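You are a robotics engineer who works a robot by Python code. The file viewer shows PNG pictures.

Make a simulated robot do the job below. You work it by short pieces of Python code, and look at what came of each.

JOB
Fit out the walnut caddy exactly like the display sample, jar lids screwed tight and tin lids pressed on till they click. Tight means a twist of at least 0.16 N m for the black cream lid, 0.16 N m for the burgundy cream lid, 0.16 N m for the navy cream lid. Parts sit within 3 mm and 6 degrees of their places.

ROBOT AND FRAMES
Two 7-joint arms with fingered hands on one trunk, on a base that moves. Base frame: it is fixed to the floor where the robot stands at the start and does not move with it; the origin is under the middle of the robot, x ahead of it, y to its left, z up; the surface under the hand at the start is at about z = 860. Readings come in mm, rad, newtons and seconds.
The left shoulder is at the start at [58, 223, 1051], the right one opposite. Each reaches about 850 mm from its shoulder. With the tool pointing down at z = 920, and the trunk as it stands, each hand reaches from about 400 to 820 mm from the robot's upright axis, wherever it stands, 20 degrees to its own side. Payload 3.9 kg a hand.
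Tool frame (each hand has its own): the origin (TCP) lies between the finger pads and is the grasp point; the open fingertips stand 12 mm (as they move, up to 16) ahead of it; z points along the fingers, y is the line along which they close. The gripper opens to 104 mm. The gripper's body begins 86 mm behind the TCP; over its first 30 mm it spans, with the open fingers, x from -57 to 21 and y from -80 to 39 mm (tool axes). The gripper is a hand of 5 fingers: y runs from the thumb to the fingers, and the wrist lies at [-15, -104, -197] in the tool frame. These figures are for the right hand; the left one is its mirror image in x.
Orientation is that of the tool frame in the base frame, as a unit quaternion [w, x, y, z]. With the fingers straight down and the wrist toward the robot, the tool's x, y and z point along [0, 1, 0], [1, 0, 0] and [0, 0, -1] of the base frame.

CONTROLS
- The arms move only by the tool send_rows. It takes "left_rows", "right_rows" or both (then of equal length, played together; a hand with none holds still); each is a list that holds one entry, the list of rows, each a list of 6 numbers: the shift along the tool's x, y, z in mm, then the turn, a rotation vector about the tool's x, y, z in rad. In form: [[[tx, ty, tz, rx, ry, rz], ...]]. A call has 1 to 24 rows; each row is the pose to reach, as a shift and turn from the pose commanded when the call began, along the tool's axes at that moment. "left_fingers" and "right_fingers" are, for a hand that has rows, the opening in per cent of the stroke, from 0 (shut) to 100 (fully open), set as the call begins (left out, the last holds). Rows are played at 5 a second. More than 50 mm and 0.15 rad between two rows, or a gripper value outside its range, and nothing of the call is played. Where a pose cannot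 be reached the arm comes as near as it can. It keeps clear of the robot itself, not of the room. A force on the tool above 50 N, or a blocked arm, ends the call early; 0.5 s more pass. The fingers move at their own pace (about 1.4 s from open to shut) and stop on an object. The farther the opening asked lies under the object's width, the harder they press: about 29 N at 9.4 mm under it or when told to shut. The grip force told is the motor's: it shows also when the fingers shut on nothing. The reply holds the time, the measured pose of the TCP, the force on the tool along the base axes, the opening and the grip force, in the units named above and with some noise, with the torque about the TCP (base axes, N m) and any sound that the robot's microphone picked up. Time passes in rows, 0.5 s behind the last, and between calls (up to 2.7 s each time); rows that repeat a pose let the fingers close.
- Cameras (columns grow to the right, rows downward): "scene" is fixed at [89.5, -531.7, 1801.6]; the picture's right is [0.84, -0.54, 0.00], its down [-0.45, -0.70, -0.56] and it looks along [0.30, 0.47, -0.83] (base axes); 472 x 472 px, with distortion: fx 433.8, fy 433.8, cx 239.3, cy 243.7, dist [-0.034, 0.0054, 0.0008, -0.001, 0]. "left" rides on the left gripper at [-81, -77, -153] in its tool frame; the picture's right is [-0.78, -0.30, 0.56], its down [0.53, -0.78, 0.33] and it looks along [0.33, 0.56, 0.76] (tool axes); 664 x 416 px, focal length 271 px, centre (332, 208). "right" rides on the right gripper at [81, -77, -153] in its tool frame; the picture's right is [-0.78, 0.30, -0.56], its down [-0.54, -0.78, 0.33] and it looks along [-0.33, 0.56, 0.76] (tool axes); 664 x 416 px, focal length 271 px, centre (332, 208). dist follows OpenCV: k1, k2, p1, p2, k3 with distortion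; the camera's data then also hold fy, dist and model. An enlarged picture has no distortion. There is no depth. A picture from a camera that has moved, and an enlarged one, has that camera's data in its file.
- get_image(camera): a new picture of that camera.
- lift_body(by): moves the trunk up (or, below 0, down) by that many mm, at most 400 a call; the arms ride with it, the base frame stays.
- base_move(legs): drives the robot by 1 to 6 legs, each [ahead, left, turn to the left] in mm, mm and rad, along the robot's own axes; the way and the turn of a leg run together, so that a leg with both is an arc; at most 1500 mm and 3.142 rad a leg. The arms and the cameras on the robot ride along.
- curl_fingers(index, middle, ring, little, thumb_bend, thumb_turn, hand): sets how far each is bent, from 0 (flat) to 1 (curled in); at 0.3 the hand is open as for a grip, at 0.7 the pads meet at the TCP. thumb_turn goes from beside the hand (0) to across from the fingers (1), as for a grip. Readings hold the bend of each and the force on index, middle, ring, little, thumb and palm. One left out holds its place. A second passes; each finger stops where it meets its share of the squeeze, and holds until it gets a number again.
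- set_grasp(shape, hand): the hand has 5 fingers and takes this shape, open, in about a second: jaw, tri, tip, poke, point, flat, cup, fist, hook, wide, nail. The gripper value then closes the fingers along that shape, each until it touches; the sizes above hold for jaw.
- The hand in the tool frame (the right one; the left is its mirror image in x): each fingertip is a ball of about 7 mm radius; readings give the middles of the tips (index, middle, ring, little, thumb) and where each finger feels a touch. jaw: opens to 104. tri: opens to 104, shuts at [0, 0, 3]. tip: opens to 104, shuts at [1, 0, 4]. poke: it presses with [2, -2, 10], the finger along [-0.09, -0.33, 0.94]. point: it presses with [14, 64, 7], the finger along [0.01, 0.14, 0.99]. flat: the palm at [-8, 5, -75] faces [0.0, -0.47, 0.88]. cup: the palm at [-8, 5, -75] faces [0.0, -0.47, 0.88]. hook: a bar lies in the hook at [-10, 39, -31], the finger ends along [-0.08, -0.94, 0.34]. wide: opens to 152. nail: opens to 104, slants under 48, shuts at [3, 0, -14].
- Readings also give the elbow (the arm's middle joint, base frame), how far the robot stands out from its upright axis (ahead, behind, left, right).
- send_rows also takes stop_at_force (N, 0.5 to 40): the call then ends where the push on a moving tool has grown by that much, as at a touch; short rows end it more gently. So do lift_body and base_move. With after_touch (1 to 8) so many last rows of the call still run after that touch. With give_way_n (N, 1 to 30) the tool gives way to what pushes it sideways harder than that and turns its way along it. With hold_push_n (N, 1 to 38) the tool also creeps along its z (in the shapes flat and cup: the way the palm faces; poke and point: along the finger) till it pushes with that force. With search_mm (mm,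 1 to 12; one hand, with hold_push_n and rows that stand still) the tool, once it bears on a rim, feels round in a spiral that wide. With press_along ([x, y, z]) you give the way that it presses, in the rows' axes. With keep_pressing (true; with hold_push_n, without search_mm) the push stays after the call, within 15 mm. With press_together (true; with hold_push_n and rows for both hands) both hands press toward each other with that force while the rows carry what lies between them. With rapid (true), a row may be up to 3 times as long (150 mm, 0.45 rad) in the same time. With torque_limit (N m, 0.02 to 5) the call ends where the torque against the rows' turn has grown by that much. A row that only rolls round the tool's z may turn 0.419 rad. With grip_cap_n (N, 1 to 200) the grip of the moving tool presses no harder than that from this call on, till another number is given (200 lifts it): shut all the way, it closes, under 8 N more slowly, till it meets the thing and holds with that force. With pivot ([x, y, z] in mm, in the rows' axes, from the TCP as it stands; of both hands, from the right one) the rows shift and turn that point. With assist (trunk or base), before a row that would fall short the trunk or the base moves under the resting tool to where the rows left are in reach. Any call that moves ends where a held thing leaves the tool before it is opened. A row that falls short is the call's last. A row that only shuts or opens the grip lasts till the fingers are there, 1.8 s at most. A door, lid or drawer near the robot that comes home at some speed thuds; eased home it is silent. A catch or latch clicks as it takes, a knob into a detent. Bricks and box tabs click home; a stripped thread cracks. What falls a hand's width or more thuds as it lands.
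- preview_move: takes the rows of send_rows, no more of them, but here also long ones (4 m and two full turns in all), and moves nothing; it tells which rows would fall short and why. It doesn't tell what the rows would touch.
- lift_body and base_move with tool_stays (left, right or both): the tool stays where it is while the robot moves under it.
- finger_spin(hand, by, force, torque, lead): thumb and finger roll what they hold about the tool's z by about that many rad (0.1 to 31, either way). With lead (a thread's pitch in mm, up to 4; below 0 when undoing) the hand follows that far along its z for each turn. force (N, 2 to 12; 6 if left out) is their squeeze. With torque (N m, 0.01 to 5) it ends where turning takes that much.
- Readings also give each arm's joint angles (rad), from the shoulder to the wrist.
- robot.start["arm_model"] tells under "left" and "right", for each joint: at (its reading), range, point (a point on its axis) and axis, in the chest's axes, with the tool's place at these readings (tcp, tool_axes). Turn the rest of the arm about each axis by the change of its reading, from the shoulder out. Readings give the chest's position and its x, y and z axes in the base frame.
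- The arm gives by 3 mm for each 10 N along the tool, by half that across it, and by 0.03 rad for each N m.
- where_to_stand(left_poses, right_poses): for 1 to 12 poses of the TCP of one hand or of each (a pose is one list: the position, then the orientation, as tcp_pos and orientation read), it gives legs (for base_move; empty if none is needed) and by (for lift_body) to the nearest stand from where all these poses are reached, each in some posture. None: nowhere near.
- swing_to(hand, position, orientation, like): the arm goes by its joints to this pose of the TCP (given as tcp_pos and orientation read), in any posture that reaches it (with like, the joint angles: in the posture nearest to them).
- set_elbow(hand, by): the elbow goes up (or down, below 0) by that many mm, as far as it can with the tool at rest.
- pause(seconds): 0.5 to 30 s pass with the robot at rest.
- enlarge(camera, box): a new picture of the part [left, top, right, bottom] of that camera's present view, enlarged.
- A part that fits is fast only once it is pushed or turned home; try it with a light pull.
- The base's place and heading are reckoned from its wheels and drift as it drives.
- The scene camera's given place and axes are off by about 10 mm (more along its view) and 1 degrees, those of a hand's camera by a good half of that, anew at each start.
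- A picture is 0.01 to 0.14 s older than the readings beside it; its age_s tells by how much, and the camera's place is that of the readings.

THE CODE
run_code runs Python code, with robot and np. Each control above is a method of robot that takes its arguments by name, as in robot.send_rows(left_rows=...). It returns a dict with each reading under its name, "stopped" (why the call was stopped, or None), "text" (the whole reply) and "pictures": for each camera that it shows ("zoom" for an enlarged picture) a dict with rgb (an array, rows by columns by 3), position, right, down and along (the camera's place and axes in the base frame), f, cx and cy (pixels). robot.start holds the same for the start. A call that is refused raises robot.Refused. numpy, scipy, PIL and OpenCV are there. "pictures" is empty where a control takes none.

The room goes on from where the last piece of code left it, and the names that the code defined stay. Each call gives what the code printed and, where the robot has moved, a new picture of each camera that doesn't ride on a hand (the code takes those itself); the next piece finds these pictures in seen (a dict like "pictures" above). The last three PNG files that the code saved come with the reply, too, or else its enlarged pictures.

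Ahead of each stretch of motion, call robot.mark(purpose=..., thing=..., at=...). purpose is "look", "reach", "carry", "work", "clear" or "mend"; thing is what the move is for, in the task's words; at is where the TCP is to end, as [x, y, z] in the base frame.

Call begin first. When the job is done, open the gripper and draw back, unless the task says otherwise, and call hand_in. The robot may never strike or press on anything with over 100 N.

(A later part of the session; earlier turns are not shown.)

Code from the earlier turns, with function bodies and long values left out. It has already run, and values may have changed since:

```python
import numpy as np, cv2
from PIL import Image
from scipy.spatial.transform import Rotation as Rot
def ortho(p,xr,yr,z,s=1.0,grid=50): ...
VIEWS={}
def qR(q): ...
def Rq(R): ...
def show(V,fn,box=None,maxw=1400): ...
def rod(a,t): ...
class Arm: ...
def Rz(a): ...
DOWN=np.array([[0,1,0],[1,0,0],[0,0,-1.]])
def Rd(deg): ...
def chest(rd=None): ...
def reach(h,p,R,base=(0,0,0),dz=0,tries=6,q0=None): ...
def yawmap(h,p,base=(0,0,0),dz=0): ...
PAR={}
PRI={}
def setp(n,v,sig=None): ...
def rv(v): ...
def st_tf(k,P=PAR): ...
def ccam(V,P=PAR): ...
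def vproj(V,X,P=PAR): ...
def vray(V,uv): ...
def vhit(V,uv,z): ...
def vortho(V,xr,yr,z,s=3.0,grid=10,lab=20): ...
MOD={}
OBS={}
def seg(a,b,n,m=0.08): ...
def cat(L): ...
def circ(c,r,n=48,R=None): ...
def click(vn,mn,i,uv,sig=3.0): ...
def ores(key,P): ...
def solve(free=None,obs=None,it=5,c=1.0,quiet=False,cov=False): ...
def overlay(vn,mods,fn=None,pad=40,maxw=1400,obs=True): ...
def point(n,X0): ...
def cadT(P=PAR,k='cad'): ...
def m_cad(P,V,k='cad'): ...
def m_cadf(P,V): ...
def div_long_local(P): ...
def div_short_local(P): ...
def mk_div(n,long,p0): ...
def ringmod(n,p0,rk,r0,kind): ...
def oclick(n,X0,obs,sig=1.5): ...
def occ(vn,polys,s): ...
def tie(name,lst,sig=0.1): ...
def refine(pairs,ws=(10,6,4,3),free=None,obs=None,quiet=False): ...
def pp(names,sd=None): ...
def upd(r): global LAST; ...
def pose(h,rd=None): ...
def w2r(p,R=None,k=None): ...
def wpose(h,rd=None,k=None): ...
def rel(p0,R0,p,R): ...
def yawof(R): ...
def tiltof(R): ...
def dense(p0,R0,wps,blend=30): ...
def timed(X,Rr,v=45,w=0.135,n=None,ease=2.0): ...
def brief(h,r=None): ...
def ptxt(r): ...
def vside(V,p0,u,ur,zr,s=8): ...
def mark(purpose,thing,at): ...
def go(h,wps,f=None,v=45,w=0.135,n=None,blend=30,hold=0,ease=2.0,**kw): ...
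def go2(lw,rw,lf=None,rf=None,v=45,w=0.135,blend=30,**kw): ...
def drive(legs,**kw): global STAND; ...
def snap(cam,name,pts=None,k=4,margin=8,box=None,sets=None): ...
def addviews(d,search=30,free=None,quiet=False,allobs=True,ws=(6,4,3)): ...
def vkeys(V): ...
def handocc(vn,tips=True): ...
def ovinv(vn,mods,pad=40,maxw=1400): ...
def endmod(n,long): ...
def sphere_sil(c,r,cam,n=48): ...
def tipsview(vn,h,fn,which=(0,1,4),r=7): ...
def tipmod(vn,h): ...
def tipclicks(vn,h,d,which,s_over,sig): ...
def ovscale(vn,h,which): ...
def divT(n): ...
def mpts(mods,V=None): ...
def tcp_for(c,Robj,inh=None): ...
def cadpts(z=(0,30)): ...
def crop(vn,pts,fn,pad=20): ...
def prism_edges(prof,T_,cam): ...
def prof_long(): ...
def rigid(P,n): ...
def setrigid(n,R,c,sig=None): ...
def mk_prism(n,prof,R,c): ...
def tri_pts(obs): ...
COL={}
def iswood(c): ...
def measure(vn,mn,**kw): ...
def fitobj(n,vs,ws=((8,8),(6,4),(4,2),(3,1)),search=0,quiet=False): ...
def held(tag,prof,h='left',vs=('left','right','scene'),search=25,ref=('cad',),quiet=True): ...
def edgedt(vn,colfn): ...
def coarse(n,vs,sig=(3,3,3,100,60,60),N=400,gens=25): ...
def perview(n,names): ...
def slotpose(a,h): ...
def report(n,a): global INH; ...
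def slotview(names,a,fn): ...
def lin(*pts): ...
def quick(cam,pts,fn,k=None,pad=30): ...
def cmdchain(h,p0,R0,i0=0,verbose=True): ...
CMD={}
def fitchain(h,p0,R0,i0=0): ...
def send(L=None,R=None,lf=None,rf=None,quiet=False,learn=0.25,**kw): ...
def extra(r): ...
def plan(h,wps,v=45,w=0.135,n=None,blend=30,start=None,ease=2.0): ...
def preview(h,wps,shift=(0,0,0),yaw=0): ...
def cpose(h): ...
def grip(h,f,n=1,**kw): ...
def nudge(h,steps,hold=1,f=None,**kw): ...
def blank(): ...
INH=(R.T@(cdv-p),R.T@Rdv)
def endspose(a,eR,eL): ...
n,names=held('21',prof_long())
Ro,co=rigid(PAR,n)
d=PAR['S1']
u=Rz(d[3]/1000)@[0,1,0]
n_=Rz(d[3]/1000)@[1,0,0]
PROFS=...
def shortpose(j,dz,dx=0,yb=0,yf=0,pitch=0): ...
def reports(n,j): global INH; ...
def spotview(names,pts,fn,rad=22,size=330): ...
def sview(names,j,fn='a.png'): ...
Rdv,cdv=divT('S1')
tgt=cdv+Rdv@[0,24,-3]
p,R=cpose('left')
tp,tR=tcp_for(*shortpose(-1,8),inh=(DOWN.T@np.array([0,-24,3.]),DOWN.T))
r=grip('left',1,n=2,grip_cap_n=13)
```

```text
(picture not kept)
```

```python
p,R=wpose('left'); INH=(R.T@(cdv-p),R.T@Rdv); INH[0][1]=-1.0; INH[0][2]-=1
tp,tR=tcp_for(*shortpose(-1,9)); mark('carry','short divider',tp-[0,0,41])
p,R=cpose('left')
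r=go('left',[(p+[0.5,0,22],R),(p+[0,0,75],R),(tp+[0,0,35],tR),(tp,tR)],v=44,blend=40,hold=1); print(r['left_fingertips'])
n,names=held('22',PROFS); coarse(n,names,sig=(2,2,2,60,40,40)); fitobj(n,names); perview(n,names); reports(n,-1); overlay(names[0],[n],'a.png',pad=300)
```

```text
| left_touch: [[-8.2, 2.6, 4.8], [7.7, 0.3, 4.3], -, -, [-0.3, -2.4, 2.8]]
left t=74.2 p=[ 531.36 -328.92  932.7 ] yaw=-88.68 tilt=[-4. -4.] F=[-0.3, 0.2, -0.1] M=[-0.04, 0.01, 0.01] w=0.8 gf=13.1 ff=[4.9, 6.5, 0.0, 0.0, 11.3, 0.0] q=[1.76, 0.03, -1.33, 1.16, 1.76, -1.2, -0.45]
   rows 23 meas-cmd [-0.38  0.6   0.6 ] [-1.1 -4.   1.9]
[[-8.1, 6.5, 4.2], [7.8, 6.0, 4.0], [24.8, -3.2, -64.7], [36.4, -5.7, -70.7], [0.5, -9.2, 3.1]]
l22/H22 n34 m0.38; r22/H22 n57 m0.33; s22/H22 n62 m0.33
l22 34 m0.10 [  510.25  -332.19   933.81 -1490.81    -0.03    -2.87] +- [ 0.24  0.87  1.64  4.88 10.01  7.6 ]
r22 57 m0.20 [  509.65  -332.87   937.92 -1515.55    23.65    20.94] +- [0.13 0.81 0.74 9.22 8.7  7.69]
s22 63 m0.19 [  509.2   -331.78   939.49 -1488.3      1.01     1.1 ] +- [ 3.08  1.57  7.    2.66 11.6   6.58]
back [1.14 2.56 8.85] mid [ 1.3  -2.07  8.86] front [ 1.42 -6.63  8.87] rot [-5.4 -0.1 66.2]
in-hand change [1.65 2.57 0.67] [ -4.   -3.7 -64.2]
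at 74 s; pictures: scene, a.png
```

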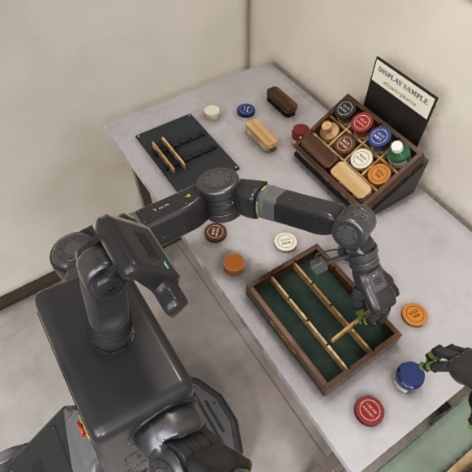

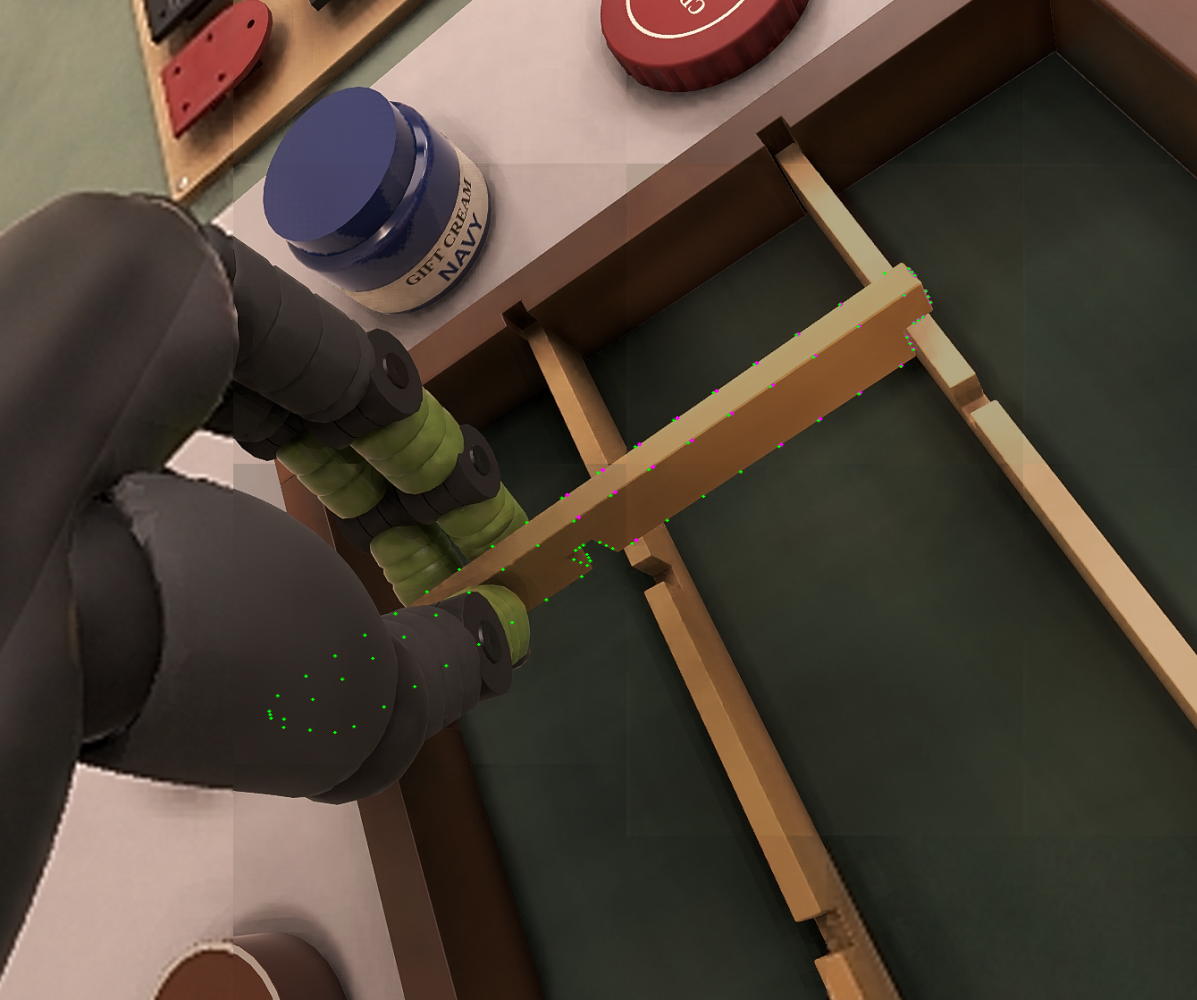

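```python
def iswood(c): return (c[:,0]>85)&(c[:,0]>c[:,1]*1.08)&(c[:,0]>c[:,2]*1.4)&(c[:,1]>c[:,2]*1.12)&(c[:,1]>56)
def objpath(h,poses,hold=1,**kw):
    """poses: list of ((c,R),nrows) of the held object"""
    s=[]; p0,R0=CMD[h]
    for (c,Ro),n in poses:
        p1,R1=w2r(*tcp_for(c,Ro)); d=Rot.from_matrix(R1@R0.T).as_rotvec()
        s+=[(p0+(p1-p0)*(i+1)/n,rv(d*(i+1)/n)@R0) for i in range(n)]; p0,R0=p1,R1
    s+=[s[-1]]*hold; kw.setdefault('learn',0)
    return send(L=s,**kw) if h=='left' else send(R=s,**kw)
def bias(h):
    """make INH relative to the commanded pose, blending half of the present tracking error"""
    pass
mark('work','short divider',tcp_for(*shortpose(-1,-32))[0])
j=-1
r=objpath('left',[(shortpose(j,2,-1.2,2,2),2),(shortpose(j,-1.2,-1.2,2,2),1),(shortpose(j,-1.8,-1.2,-2.3,-2.3),4),(shortpose(j,-6,-0.3,0,0),2)])
n,names=held('23',PROFS); coarse(n,names,sig=(1,1,1,30,30,30)); fitobj(n,names); reports(n,j); sview(names,j)
```

```text
| left_touch: [[-9.6, 2.3, 4.0], [5.9, 1.2, 2.9], -, -, [-1.3, -4.3, 2.7]]
left t=76.6 p=[ 531.16 -327.52  918.4 ] yaw=-92.46 tilt=[ 3.9 -6.1] F=[0.0, -0.4, 1.0] M=[0.02, -0.02, -0.03] w=0.7 gf=12.7 ff=[4.1, 9.9, 0.1, 0.0, 13.7, 0.0] q=[1.73, 0.01, -1.32, 1.13, 1.77, -1.23, -0.54]
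   rows 10 meas-cmd [1.33 0.8  0.56] [ 2.7 -2.3  0.2]
l23/H23 n40 m0.34; r23/H23 n56 m0.41; s23/H23 n64 m0.35
back [0.67 2.68 0.55] mid [ 1.13  0.8  -7.15] front [  1.54  -1.06 -14.75] rot [  18.7 -110.1   28. ]
in-hand change [-2.3   0.57  1.85] [ 22.4 106.6 -28. ]
at 77 s; pictures: scene, a.png
```

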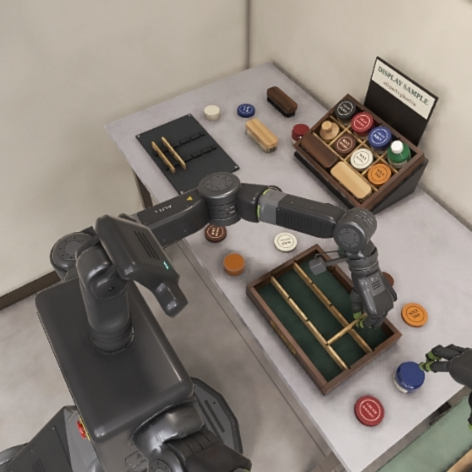

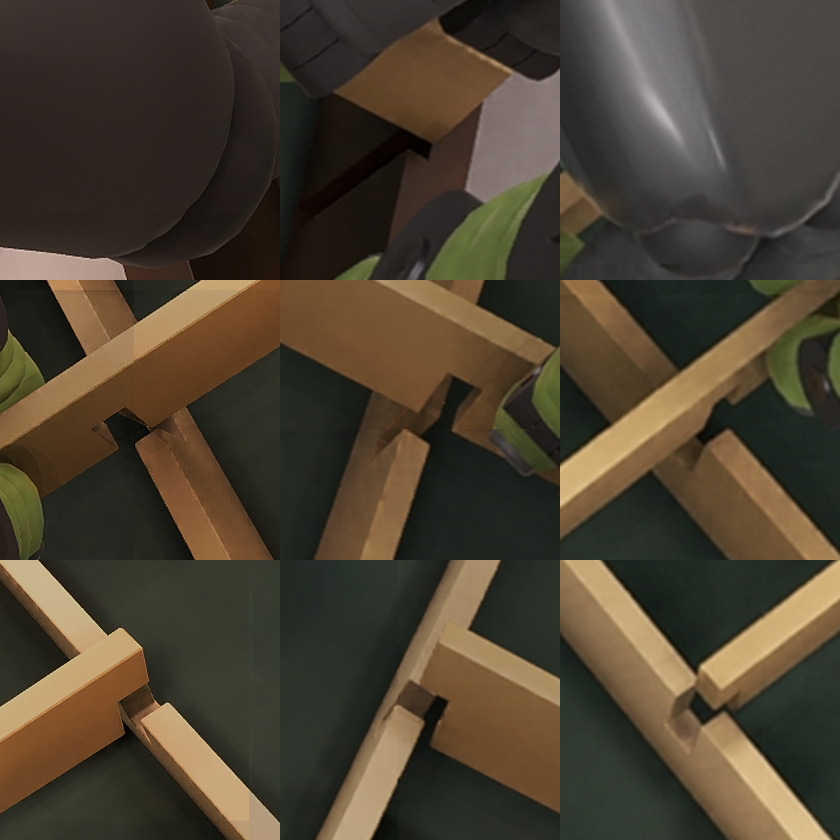

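```python
def sp_back(j,xb,yb,zb,pitch,yaw,roll=0):
    """pose from the back bottom end's offsets and small angles (mrad)"""
    Rc,cc=cadT(); R=Rc@Rz(yaw/1000)@rv([roll/1000,pitch/1000,0])@Rz(-np.pi/2); a1,a2,b=PAR['cads'][3:6]
    return cc+Rc@[a1+69.95+xb,j*b+yb,zb]-R@[0,70.6,-22],R
def inh_cmd(h='left'):
    """refer the in-hand pose to the commanded pose (keeps the present tracking error)"""
    global INH
    p,R=wpose(h); c=p+R@INH[0]; Ro=R@INH[1]; pc,Rc_=cpose(h); INH=(Rc_.T@(c-pc),Rc_.T@Ro)
inh_cmd()
r=objpath('left',[(sp_back(j,-1.3,1,0.6,-50,0),2),(sp_back(j,-1.3,-4.5,0.2,-20,-75),4)])
n,names=held('24',PROFS); coarse(n,names,sig=(1,1,1,60,40,30)); fitobj(n,names); reports(n,j); sview(names,j)
```

```text
| left_touch: [[-9.9, 2.7, 4.3], [7.9, 0.3, 2.3], -, -, [-0.4, -3.8, 2.7]]
left t=78.3 p=[ 528.46 -329.82  921.6 ] yaw=-98.38 tilt=[-11.6  87.2] F=[-0.6, -0.3, -0.3] M=[0.01, 0.01, 0.0] w=0.8 gf=13.2 ff=[6.0, 6.8, 0.0, 0.0, 13.2, 0.0] q=[1.76, -0.04, -1.37, 0.95, 1.98, -1.3, -0.73]
   rows 7 meas-cmd [-0.75  0.32 -0.42] [-0.8 -0.3 -0.9]
l24/H24 n28 m0.31; r24/H24 n61 m0.32; s24/H24 n62 m0.89
back [-1.68 -0.38 -3.  ] mid [-1.65 -0.28 -0.75] front [-1.64 -0.18  1.47] rot [28.3 32.2 -1.9]
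in-hand change [ 1.57  1.86 -0.99] [ 15.9 -53.8 -77.1]
at 78 s; pictures: scene, a.png
```

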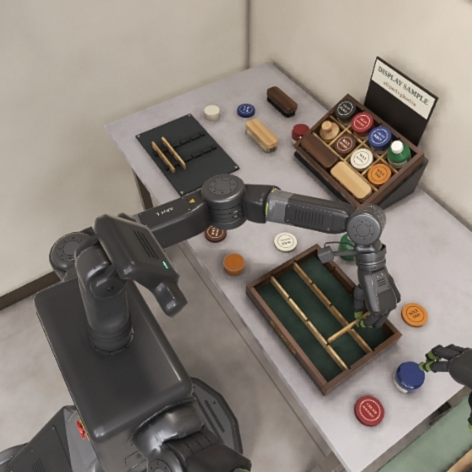

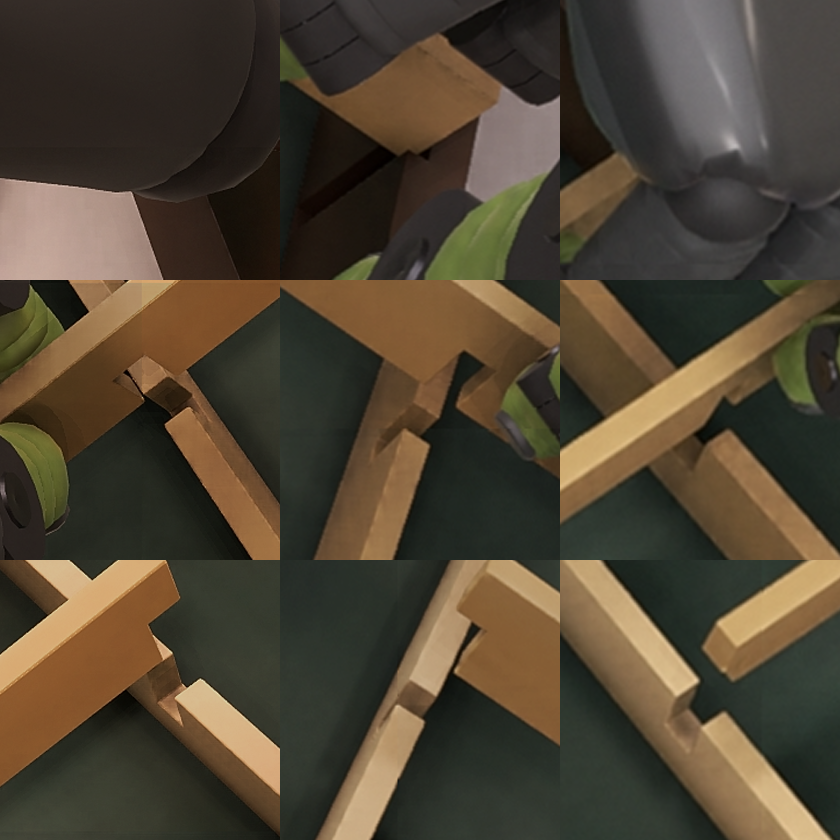

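```python
inh_cmd()
r=objpath('left',[(sp_back(j,0.7,-0.38,-5,5,0,20),2),(sp_back(j,0.5,-0.38,-25,0,0,20),5)],stop_at_force=6)
n,names=held('25',PROFS); coarse(n,names,sig=(1,1,1,20,20,20)); fitobj(n,names); reports(n,j); sview(names,j)
```

```text
| left_touch: [[-10.3, 3.5, 3.9], [7.0, 0.0, 2.9], -, -, [-0.2, -4.1, 3.6]]
left t=80.2 p=[ 530.96 -330.02  901.  ] yaw=-98.28 tilt=[-17.7  59.5] F=[1.2, 0.6, 4.8] M=[-0.02, 0.02, 0.04] w=0.7 gf=13.0 ff=[6.4, 6.8, 0.0, 0.0, 13.9, 0.0] q=[1.75, -0.02, -1.42, 1.0, 1.98, -1.22, -0.74]
   rows 8 meas-cmd [0.17 0.02 2.55] [1.1 4.4 0. ]
l25/H25 n33 m0.35; r25/H25 n46 m0.42; s25/H25 n58 m0.54
back [ -0.6   -0.13 -23.99] mid [ -0.53  -1.55 -21.38] front [ -0.5   -2.96 -18.81] rot [ 5.6 37.3 20.3]
in-hand change [-0.31  0.95 -0.95] [-21.7 -29.4 -20.2]
at 80 s; pictures: scene, a.png
```

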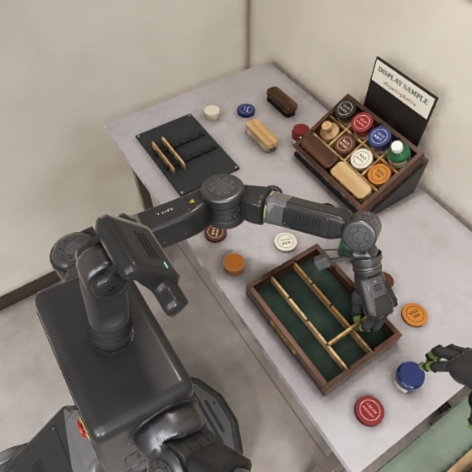

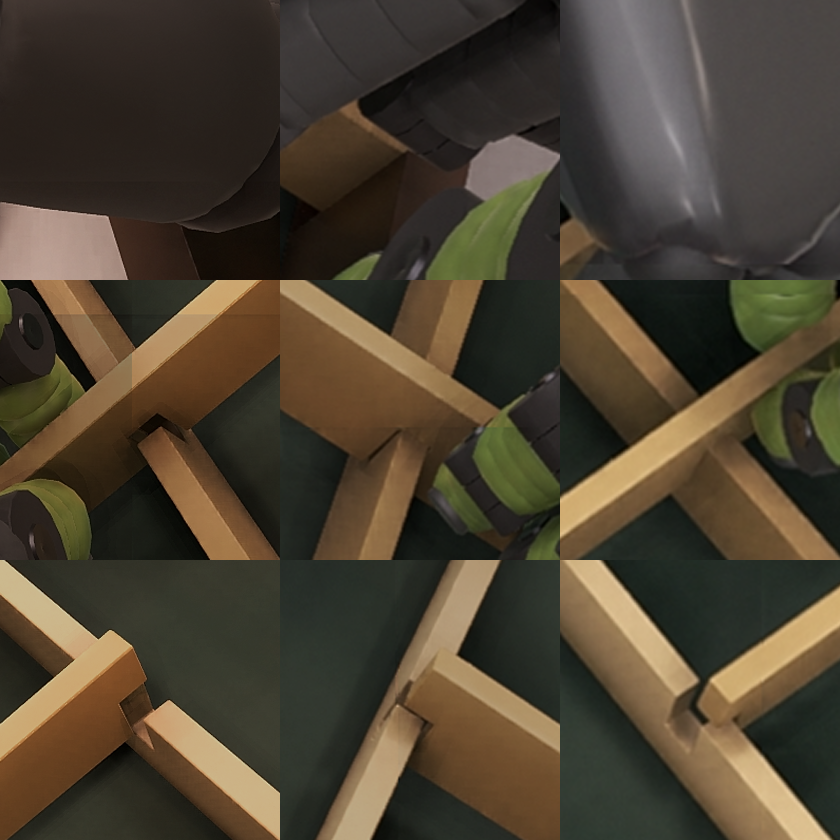

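```python
r=nudge('left',lin(([0,0.6,0.6,0,0,0],1),([0,2.4,0.6,0,-10,0],3),([0,1.2,-2.5,0,-20,0],2)))
n,names=held('26',PROFS); coarse(n,names,sig=(1,1,1,20,20,20)); fitobj(n,names); reports(n,j); sview(names,j)
```

```text
| left_touch: [[-9.4, 2.9, 3.2], [7.2, -0.3, 3.6], -, -, [0.6, -3.1, 1.4]]
left t=81.6 p=[ 530.26 -330.02  899.1 ] yaw=-98.18 tilt=[-23.6  33.8] F=[0.1, -1.1, 6.9] M=[-0.01, 0.05, 0.05] w=0.9 gf=12.9 ff=[7.1, 7.8, 0.0, 0.0, 13.9, 0.0] q=[1.75, -0.0, -1.42, 1.04, 1.96, -1.2, -0.73]
   rows 7 meas-cmd [-0.51 -1.18  3.15] [-5.1 -1.3  2.4]
l26/H26 n32 m0.33; r26/H26 n50 m0.44; s26/H26 n54 m0.36
back [ -1.25  -0.43 -26.16] mid [ -1.06  -1.07 -21.12] front [ -0.91  -1.7  -16.15] rot [-6.  72.1  9.3]
in-hand change [ 0.84 -0.84 -2.74] [-14.9 -58.9  12.1]
at 82 s; pictures: scene, a.png
```

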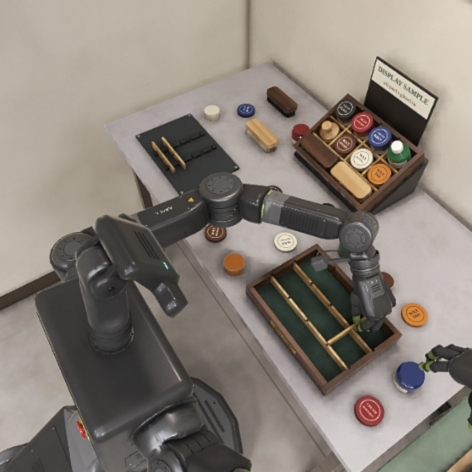

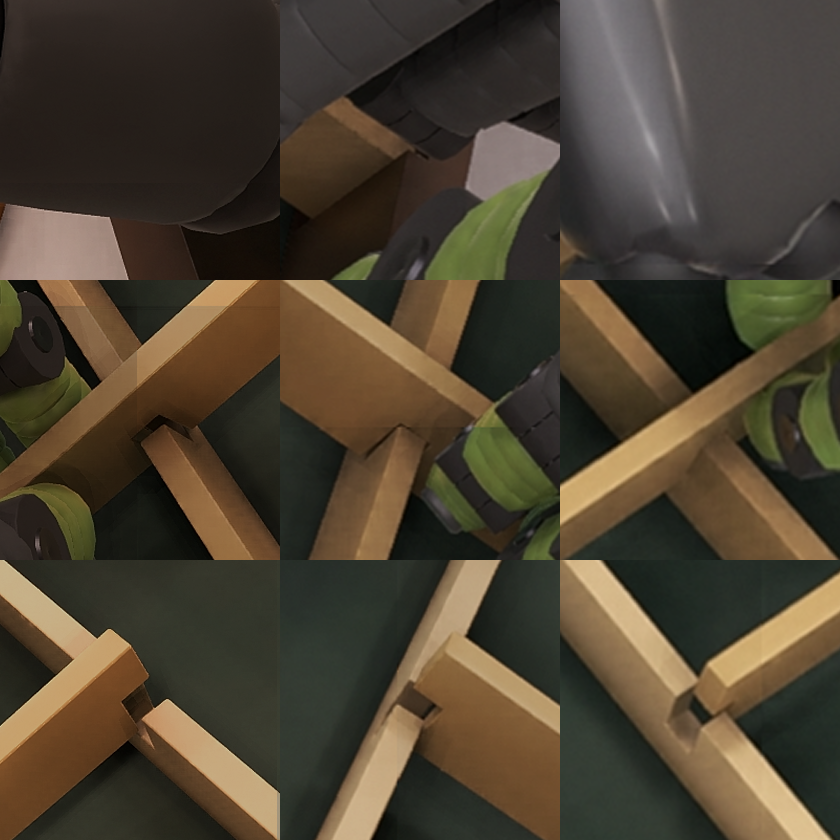

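```python
def longs(names,tag):
    Rc,cc=cadT(); out=[]
    for a in(3,4):
        n='G%d_%s'%(a,tag); setp(n,np.r_[cc+Rc@[PAR['cads'][a],0,-9.9],PAR['cad'][2],0,0],[1,1,1,5,5,1e-3])
        def fn(P,V,n=n):
            X,T=div_long_local(P); R,c=rigid(P,n); return X@R.T+c,T@R.T
        MOD[n]=([n],fn,'edge'); COL[n]=iswood; fitobj(n,names,ws=((5,3),(4,1.5),(3,0.7)),quiet=True)
        print('long',a,((PAR[n][:3]-cc)@Rc-[PAR['cads'][a],0,0]).round(2),(PAR[n][3:5]-[PAR['cad'][2],0]).round(1))
longs(names,'26'); longs(['l22','r22','s22'],'22'); longs(['l25','r25','s25'],'25')
spotview(names[:2],[cadT()[1]+cadT()[0]@[29.6,-69,-10]],'a.png',rad=10,size=600)
```

```text
long 3 [-0.46 -0.13 -9.97] [0.4 1.2]
long 4 [-0.44 -0.35 -9.99] [-0.   0.6]
long 3 [  0.33  -0.32 -10.01] [0.3 0.2]
long 4 [-0.42 -0.32 -9.99] [-0.2 -0. ]
long 3 [ 0.2  -0.52 -9.97] [-0.2  1.5]
long 4 [-0.45 -0.42 -9.92] [-0.1  0.3]
at 82 s; pictures: a.png
```

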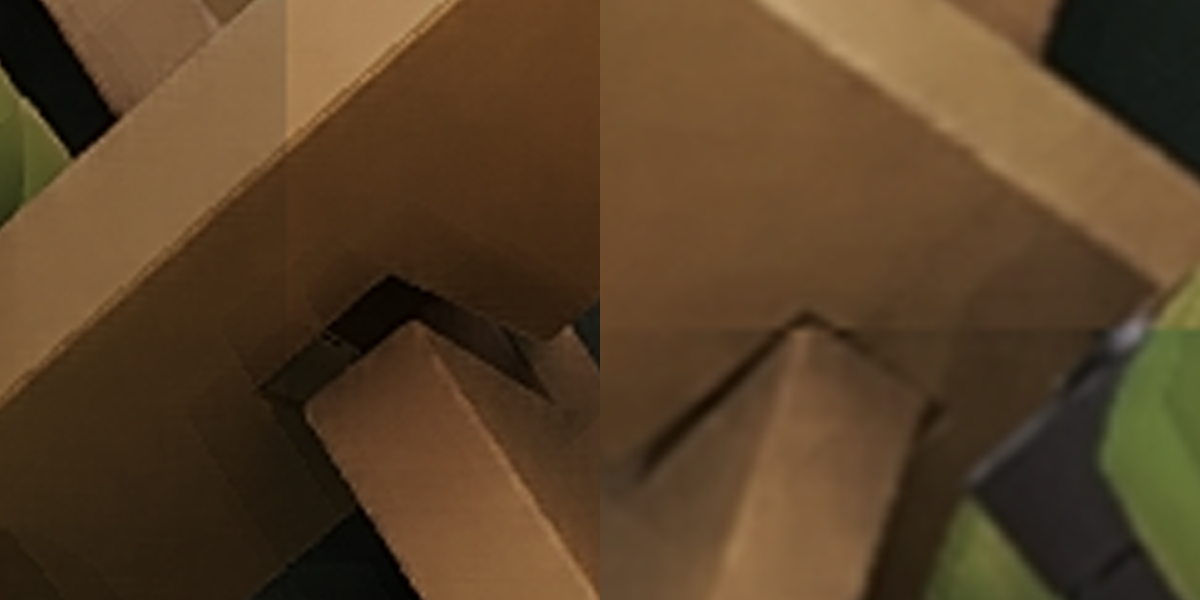

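```python
r=nudge('left',lin(([0.3,0.8,3,0,-35,0],2),([0.3,3,2.6,0,-40,0],3)))
n,names=held('27',PROFS); coarse(n,names,sig=(1,1,1,20,30,20)); fitobj(n,names); reports(n,j); sview(names,j); longs(names,'27')
```

```text
| left_touch: [[-10.2, 3.7, 3.0], [6.9, 1.0, 4.1], -, -, [-0.1, -3.1, 3.0]]
left t=83.1 p=[ 530.56 -327.92  898.8 ] yaw=-98.66 tilt=[-16.1  -0.8] F=[-0.7, -1.2, 0.7] M=[-0.04, 0.02, 0.01] w=0.1 gf=13.1 ff=[7.2, 7.8, 0.0, 0.0, 12.3, 0.0] q=[1.75, 0.02, -1.43, 1.08, 1.93, -1.18, -0.72]
   rows 6 meas-cmd [-0.46 -2.09  0.25] [ 1.8  4.  -5.4]
l27/H27 n22 m0.18; r27/H27 n38 m0.35; s27/H27 n50 m1.16
back [ -4.42   0.61 -26.02] mid [ -4.39   1.46 -23.85] front [ -4.38   2.31 -21.7 ] rot [  7.1  31.1 -12.4]
in-hand change [-4.28  0.65  1.68] [ 6.8  4.9 14.3]
long 3 [-0.37  0.38 -9.72] [-0.5 -0.6]
long 4 [-0.34 -0.57 -9.71] [-0.2 -0.6]
at 83 s; pictures: scene, a.png
```

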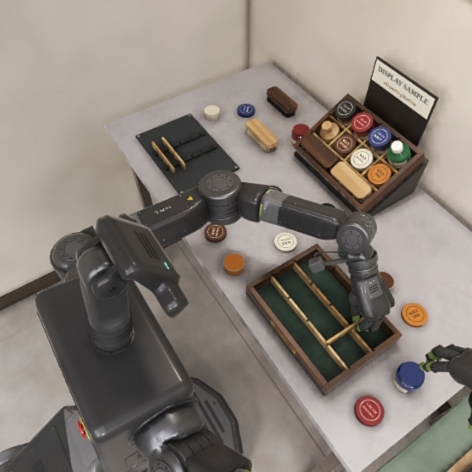

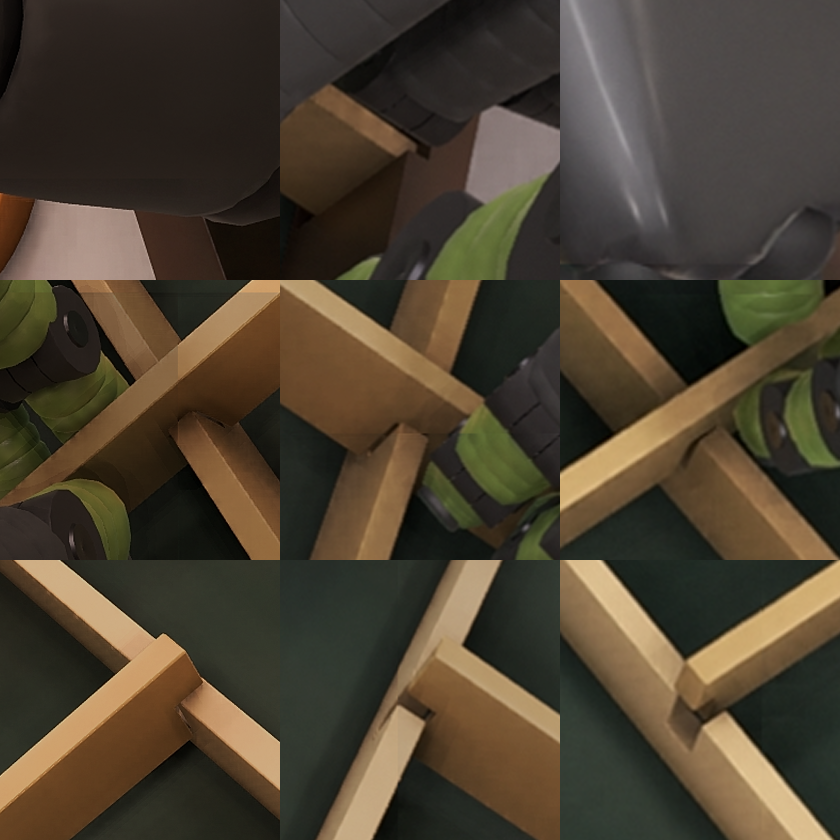

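```python
c_,R_=sp_back(j,-0.5,0.4,-25,30,-10); mk_prism(n,PROFS,R_,c_); PRI[n][1][0]=0.3
sd=fitobj(n,names,ws=((6,4),(5,2),(4,1.5),(3,1))); reports(n,j); overlay(names[0],[n],'a.png',pad=60); overlay(names[1],[n],'b.png',pad=60)
```

```text
l27/H27 n20 m0.31; r27/H27 n55 m0.50; s27/H27 n57 m1.01
back [ -0.31   0.47 -26.25] mid [ -0.27   1.37 -23.99] front [ -0.26   2.26 -21.77] rot [  6.4  32.2 -13. ]
in-hand change [ 4.09 -0.61  0.15] [-0.9 -1.   0.6]
at 83 s; pictures: a.png, b.png
```

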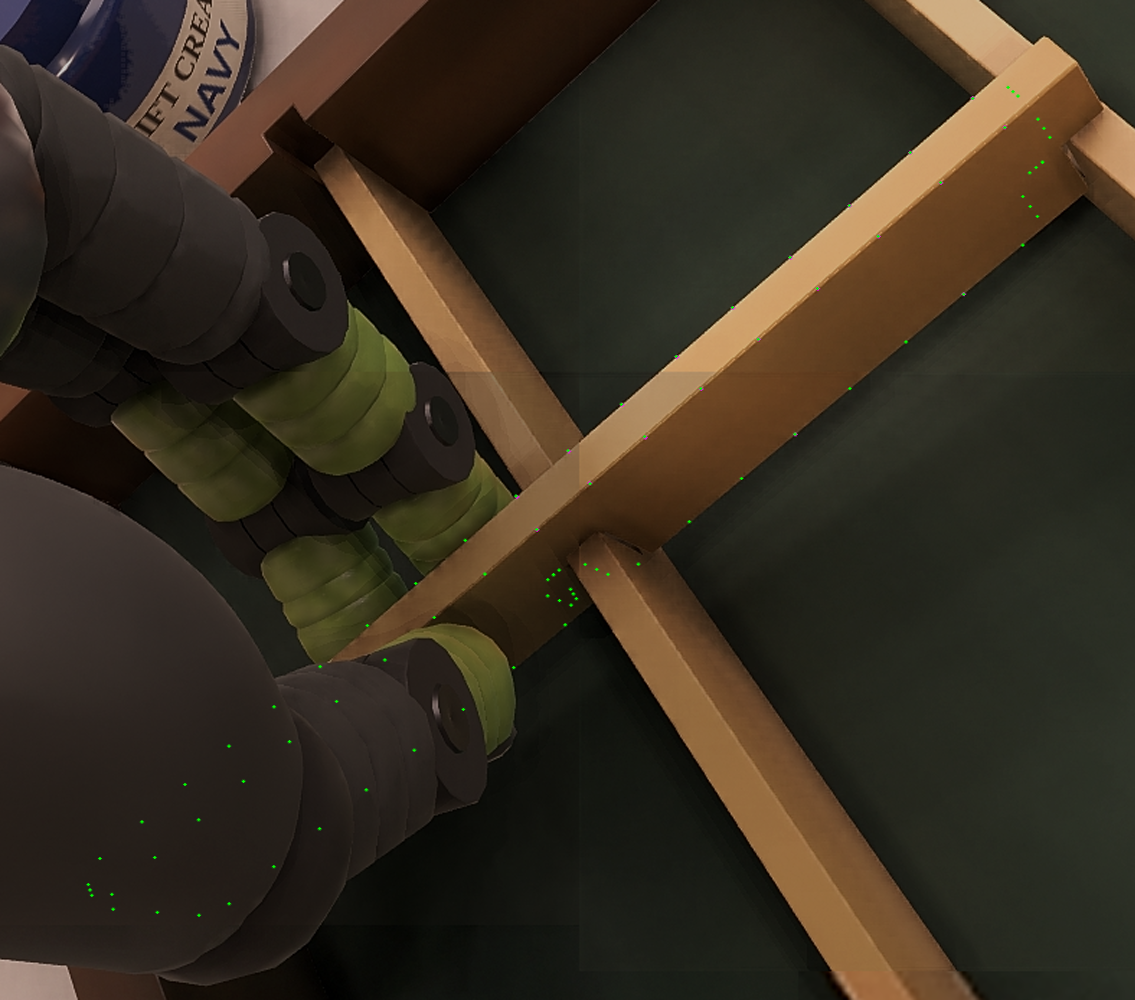

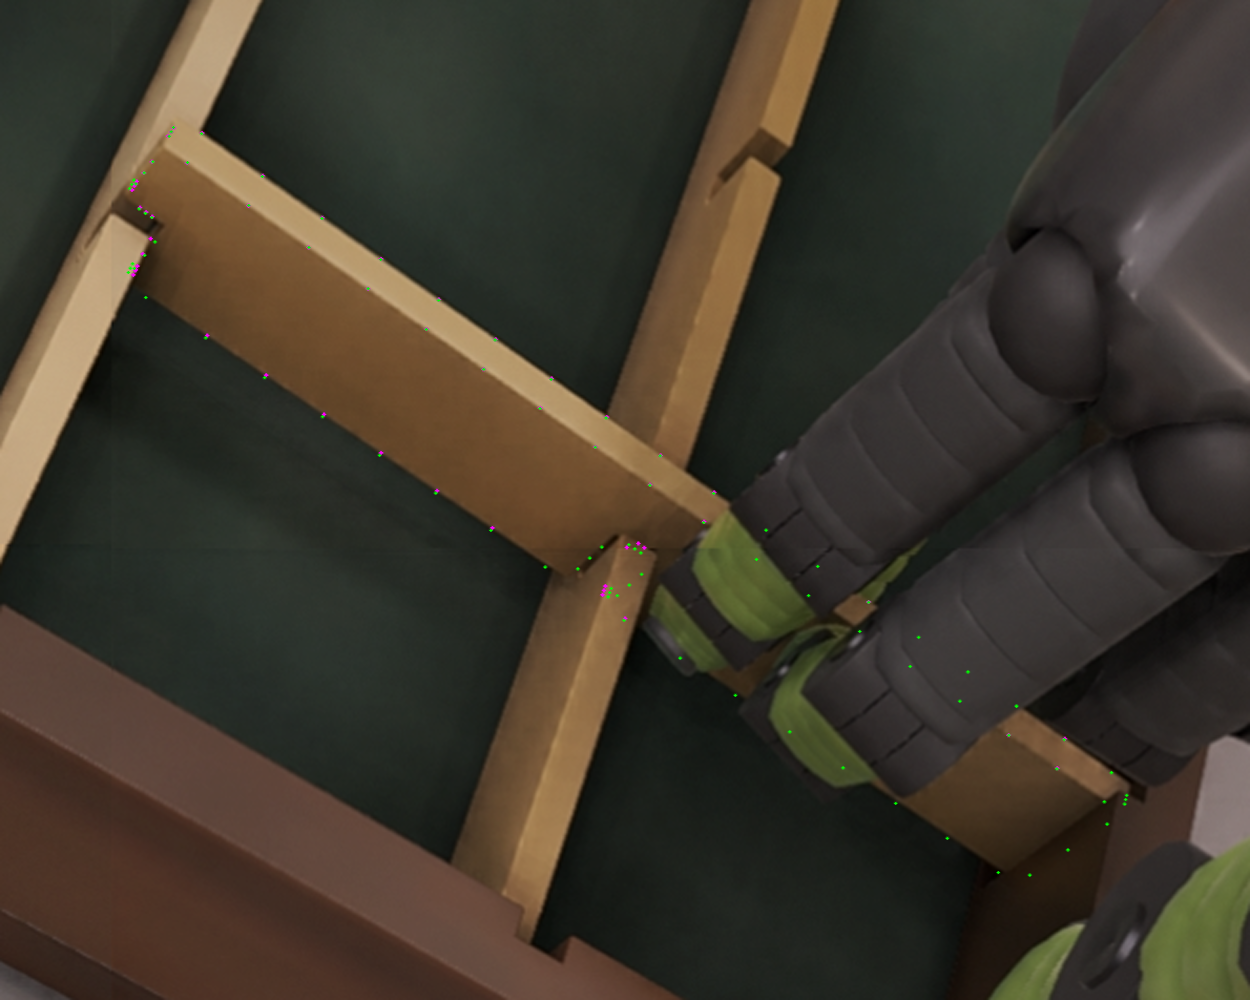

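```python
for k in [k for k in OBS if k[0]=='l27']: OBS.pop(k)
def held(tag,prof,h='left',vs=('left','right','scene'),ref=('cad',),quiet=True):
    p,R=wpose(h); c=p+R@INH[0]; Ro=R@INH[1]; n='H'+tag; mk_prism(n,prof,Ro,c); COL[n]=iswood; names=[]
    X=np.r_[MOD[n][1](PAR,None)[0],mpts(list(ref))]
    for cam in vs:
        vn=cam[0]+tag; snap(cam,vn,X,k=4 if cam=='left' else 6); names.append(vn)
        if cam!='scene': handocc(vn)
    pr=[(vn,m) for vn in names for m in ref]; fr=['v_'+vn for vn in names]
    for w,c_ in((12,6),(8,3),(5,1.5),(3,0.7)):
        for v,m in pr: measure(v,m,w=w)
        solve(free=fr,obs=pr,it=3,c=c_,quiet=True)
    print({vn:(PAR['v_'+vn].round(1).tolist() if 'v_'+vn in PAR else None,round(float(np.median(np.abs(ores((vn,'cad'),PAR)))),2)) for vn in names if (vn,'cad') in OBS})
    return n,names
r=nudge('left',lin(([0,-1,-0.5,0,-15,0],1),([0,-3.2,-1.2,0,-25,0],3),([0,-2.4,-3,0,-25,0],1)))
n,names=held('28',PROFS); coarse(n,names,sig=(.5,1,1,15,15,15)); fitobj(n,names); reports(n,j); sview(names,j); longs(names,'28')
```

```text
| left_touch: [[-9.8, 3.5, 3.4], [6.5, 1.3, 3.1], -, -, [0.1, -2.7, 3.3]]
left t=84.3 p=[ 529.86 -328.12  897.2 ] yaw=-98.67 tilt=[-16.1 -26.9] F=[-3.8, 1.1, 3.3] M=[0.01, 0.07, -0.01] w=0.1 gf=13.1 ff=[6.7, 6.3, 0.1, 0.0, 13.2, 0.0] q=[1.75, 0.02, -1.44, 1.11, 1.91, -1.15, -0.71]
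   rows 6 meas-cmd [-1.2   0.11  1.65] [ 1.6  2.9 -5.1]
{'l28': ([2.1, -0.6, 0.6, -0.7, -1.1, 0.8], 0.46), 'r28': ([-0.1, -0.7, 0.5, 1.0, 0.0, -1.2], 0.19), 's28': (None, 0.19)}
l28/H28 n39 m0.32; r28/H28 n52 m0.30; s28/H28 n58 m0.39
back [ -0.95   0.37 -28.9 ] mid [ -0.83   1.29 -25.02] front [ -0.75   2.19 -21.19] rot [ 32.   55.3 -13.9]
in-hand change [ 0.85  0.34 -1.08] [ 17.6 -52.7   1.1]
long 3 [-0.32  0.44 -9.8 ] [-0.2 -0. ]
long 4 [-0.33 -0.39 -9.88] [-0.3 -0.3]
at 84 s; pictures: scene, a.png
```

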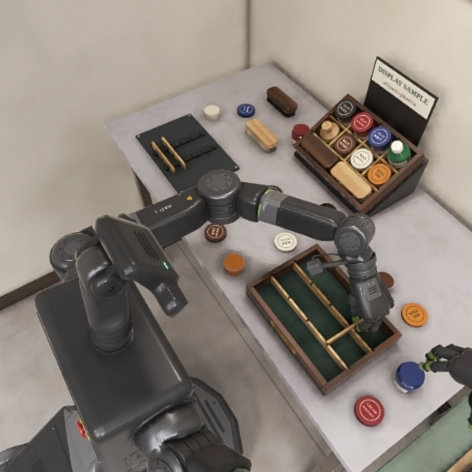

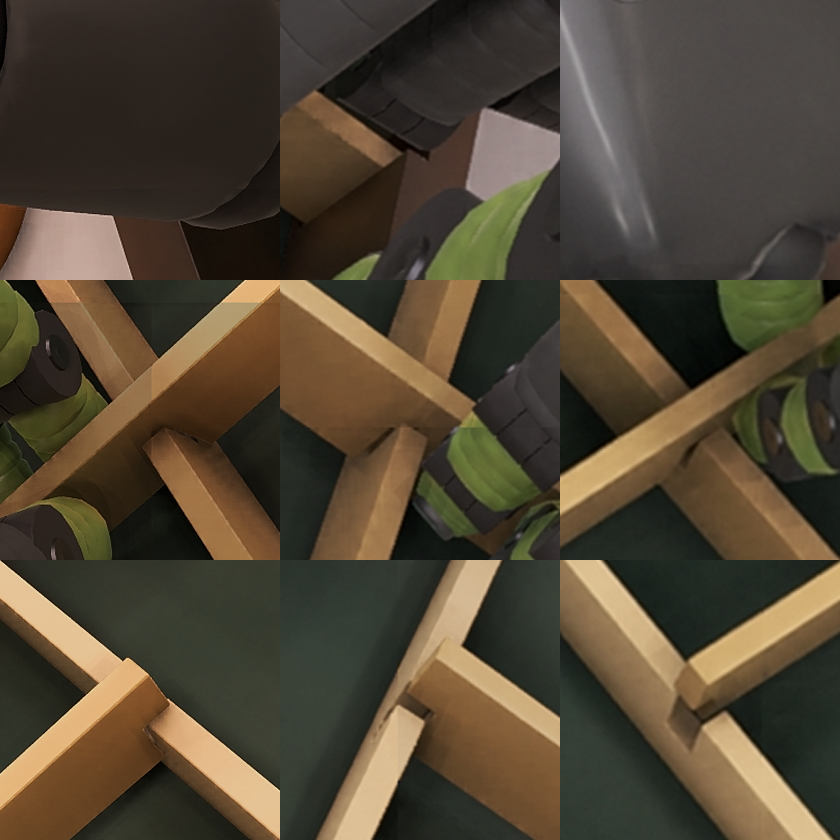

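```python
r=nudge('left',lin(([-0.6,-0.8,1.5,0,0,45],2),([-0.6,-2.2,1.2,0,0,100],3)))
n,names=held('29',PROFS); c_,R_=sp_back(j,-0.5,0,-27,20,0,10); mk_prism(n,PROFS,R_,c_); coarse(n,names,sig=(.3,1,1.5,15,25,15)); fitobj(n,names); reports(n,j); sview(names,j); longs(names,'29')
```

```text
| left_touch: [[-9.0, 2.3, 4.5], [8.4, 1.4, 3.3], -, -, [1.2, -3.4, 2.9]]
left t=85.8 p=[ 530.06 -329.52  897.  ] yaw=-92.70 tilt=[-10.7 -27.7] F=[-2.9, 2.0, 0.0] M=[-0.03, 0.05, 0.02] w=0.1 gf=12.8 ff=[5.1, 6.9, 0.1, 0.1, 13.2, 0.0] q=[1.76, 0.04, -1.46, 1.17, 1.86, -1.09, -0.56]
   rows 6 meas-cmd [-0.43  0.92  0.25] [ 3.8  3.7 -0.9]
{'l29': ([2.4, -0.4, -0.4, -0.2, -0.2, 2.7], 0.49), 'r29': ([-0.0, -0.9, 0.4, 1.0, -0.0, -1.1], 0.2), 's29': (None, 0.27)}
l29/H29 n34 m0.36; r29/H29 n49 m0.35; s29/H29 n61 m0.32
back [ -0.5   -0.01 -28.85] mid [ -0.45  -0.25 -26.45] front [ -0.44  -0.49 -24.08] rot [21.  34.4  3.1]
in-hand change [-0.54 -2.22  1.19] [-13.2  22.   87.1]
long 3 [-0.39 -0.44 -9.82] [-0.5  0.3]
long 4 [-0.45 -0.33 -9.98] [-0.2 -0.2]
at 86 s; pictures: scene, a.png
```

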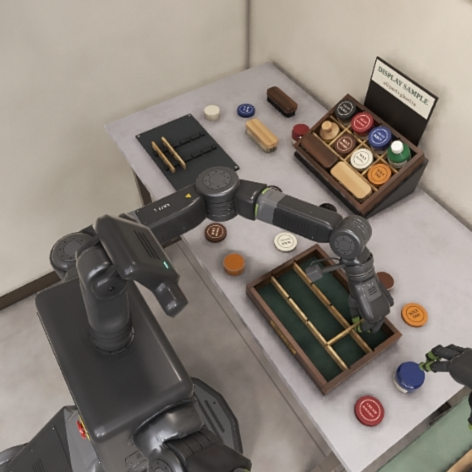

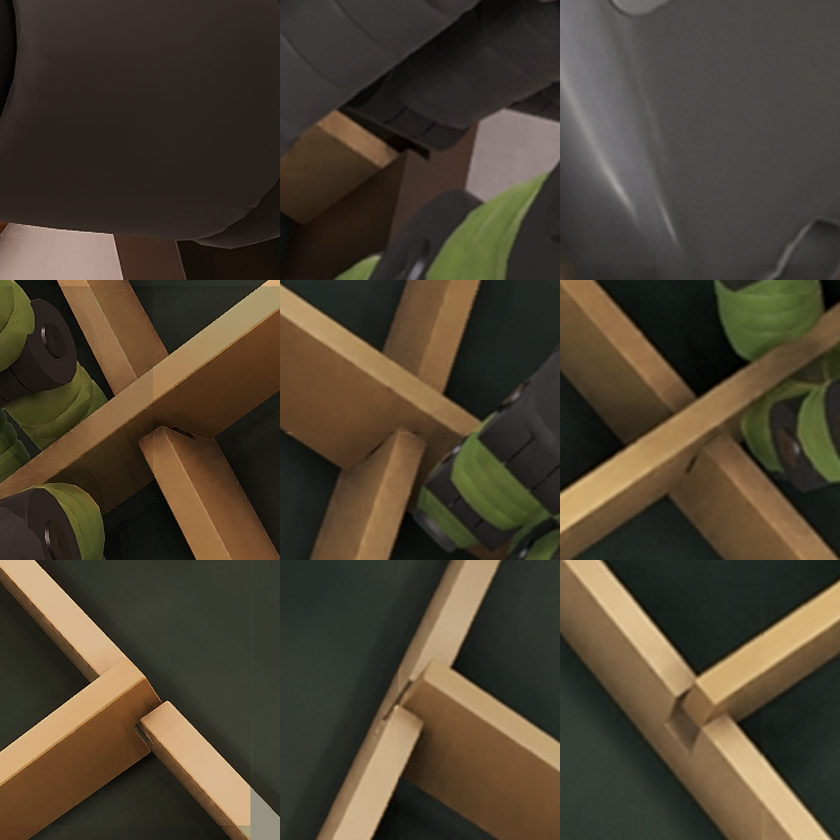

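```python
r=nudge('left',lin(([-1,0.8,-6.5,0,-25,0],3)),stop_at_force=12)
n,names=held('30',PROFS); c_,R_=sp_back(j,0,0,-31.7,0,0,0); mk_prism(n,PROFS,R_,c_); coarse(n,names,sig=(.3,.5,1,5,10,15)); fitobj(n,names); reports(n,j); sview(names,j); longs(names,'30')
if rigid(PAR,n)[1][2]<PAR['cad'][3]-9.2:
    mark('clear','short divider',wpose('left')[0]+[0,0,70]); r=grip('left',16)
```

```text
| left_touch: [[-9.2, 1.6, 4.0], [7.6, 1.4, 4.0], -, -, [-0.5, -3.9, 2.8]]
left t=86.8 p=[ 529.26 -329.52  892.7 ] yaw=-92.83 tilt=[-15.5 -57.7] F=[1.1, 2.9, 0.5] M=[-0.01, 0.03, -0.02] w=0.1 gf=13.2 ff=[4.6, 6.9, 0.1, 0.0, 14.1, 0.1] q=[1.76, 0.06, -1.48, 1.21, 1.83, -1.06, -0.55]
   rows 4 meas-cmd [-0.22  0.14  2.45] [-1.2 -1.2 -2.8]
{'l30': ([1.5, -1.6, -1.3, -0.7, -0.5, 0.1], 0.29), 'r30': ([0.1, -1.1, 0.3, 0.9, -0.1, -1.1], 0.23), 's30': (None, 0.33)}
l30/H30 n24 m1.13; r30/H30 n39 m1.18; s30/H30 n62 m0.24
back [  0.25   4.14 -30.26] mid [  0.26   3.79 -30.93] front [  0.23   3.44 -31.59] rot [205.  -9.   6.]
in-hand change [0.68 0.01 0.08] [189.5   1.3   7. ]
long 3 [ -0.09  -0.22 -10.06] [2.3 1.1]
long 4 [-0.46 -0.5  -9.89] [0.2 0.3]
  | left_mean force: [0.31, 1.02, 0.46]
left t=88.4 p=[ 528.36 -329.22  890.4 ] yaw=-92.83 tilt=[-15.4 -55.7] F=[0.0, 0.3, -0.3] M=[-0.01, -0.01, -0.02] w=15.8 gf=0.0 ff=[0.2, 0.0, 0.1, 0.1, 0.0, 0.0] q=[1.77, 0.06, -1.5, 1.21, 1.85, -1.04, -0.55]
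   rows 1 meas-cmd [-1.12  0.44  0.15] [-1.1  0.8 -2.8]
at 88 s; pictures: scene, a.png
```

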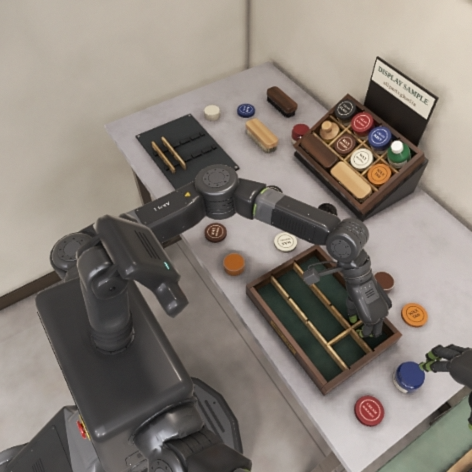

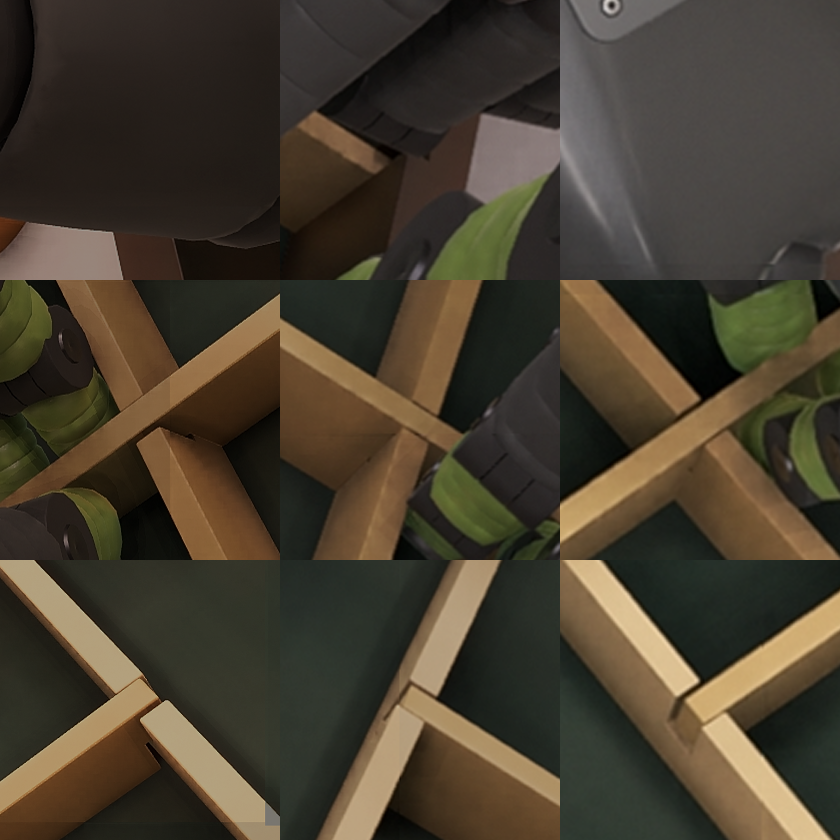

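```python
Rdv,cdv=divT('S2'); tgt=cdv+Rdv@[0,31,-3]; Robj=Rdv@Rz(np.pi)
p,R=cpose('left'); inh=((Rdv@DOWN).T@(cdv-tgt),(Rdv@DOWN).T@Robj)
tp,tR=tcp_for(*shortpose(1,8),inh=inh); print(tp,yawof(tR))
print(ptxt(preview('left',[(p+[0,0,70],R),(tgt+[0,0,70],Rdv@DOWN),(tgt,Rdv@DOWN),(tgt+[0,0,70],Rdv@DOWN),(tp+[0,0,30],tR),(tp-[0,0,40],tR),(tp-[0,0,40],Rz(0.15)@tR)]))); blank()
```

```text
[ 476.126 -191.641  932.375] 90.8358710474446
left hand would fall short: row 5, 6, 7 (row 5: joint 6, 7 at its end (1 is at the shoulder); short by 82.0 mm and 0.628 rad; another posture of the arm reaches the last pose; with assist the robot looks for a place from which the rows are in reach)
at 88 s; pictures: scene, a.png
```

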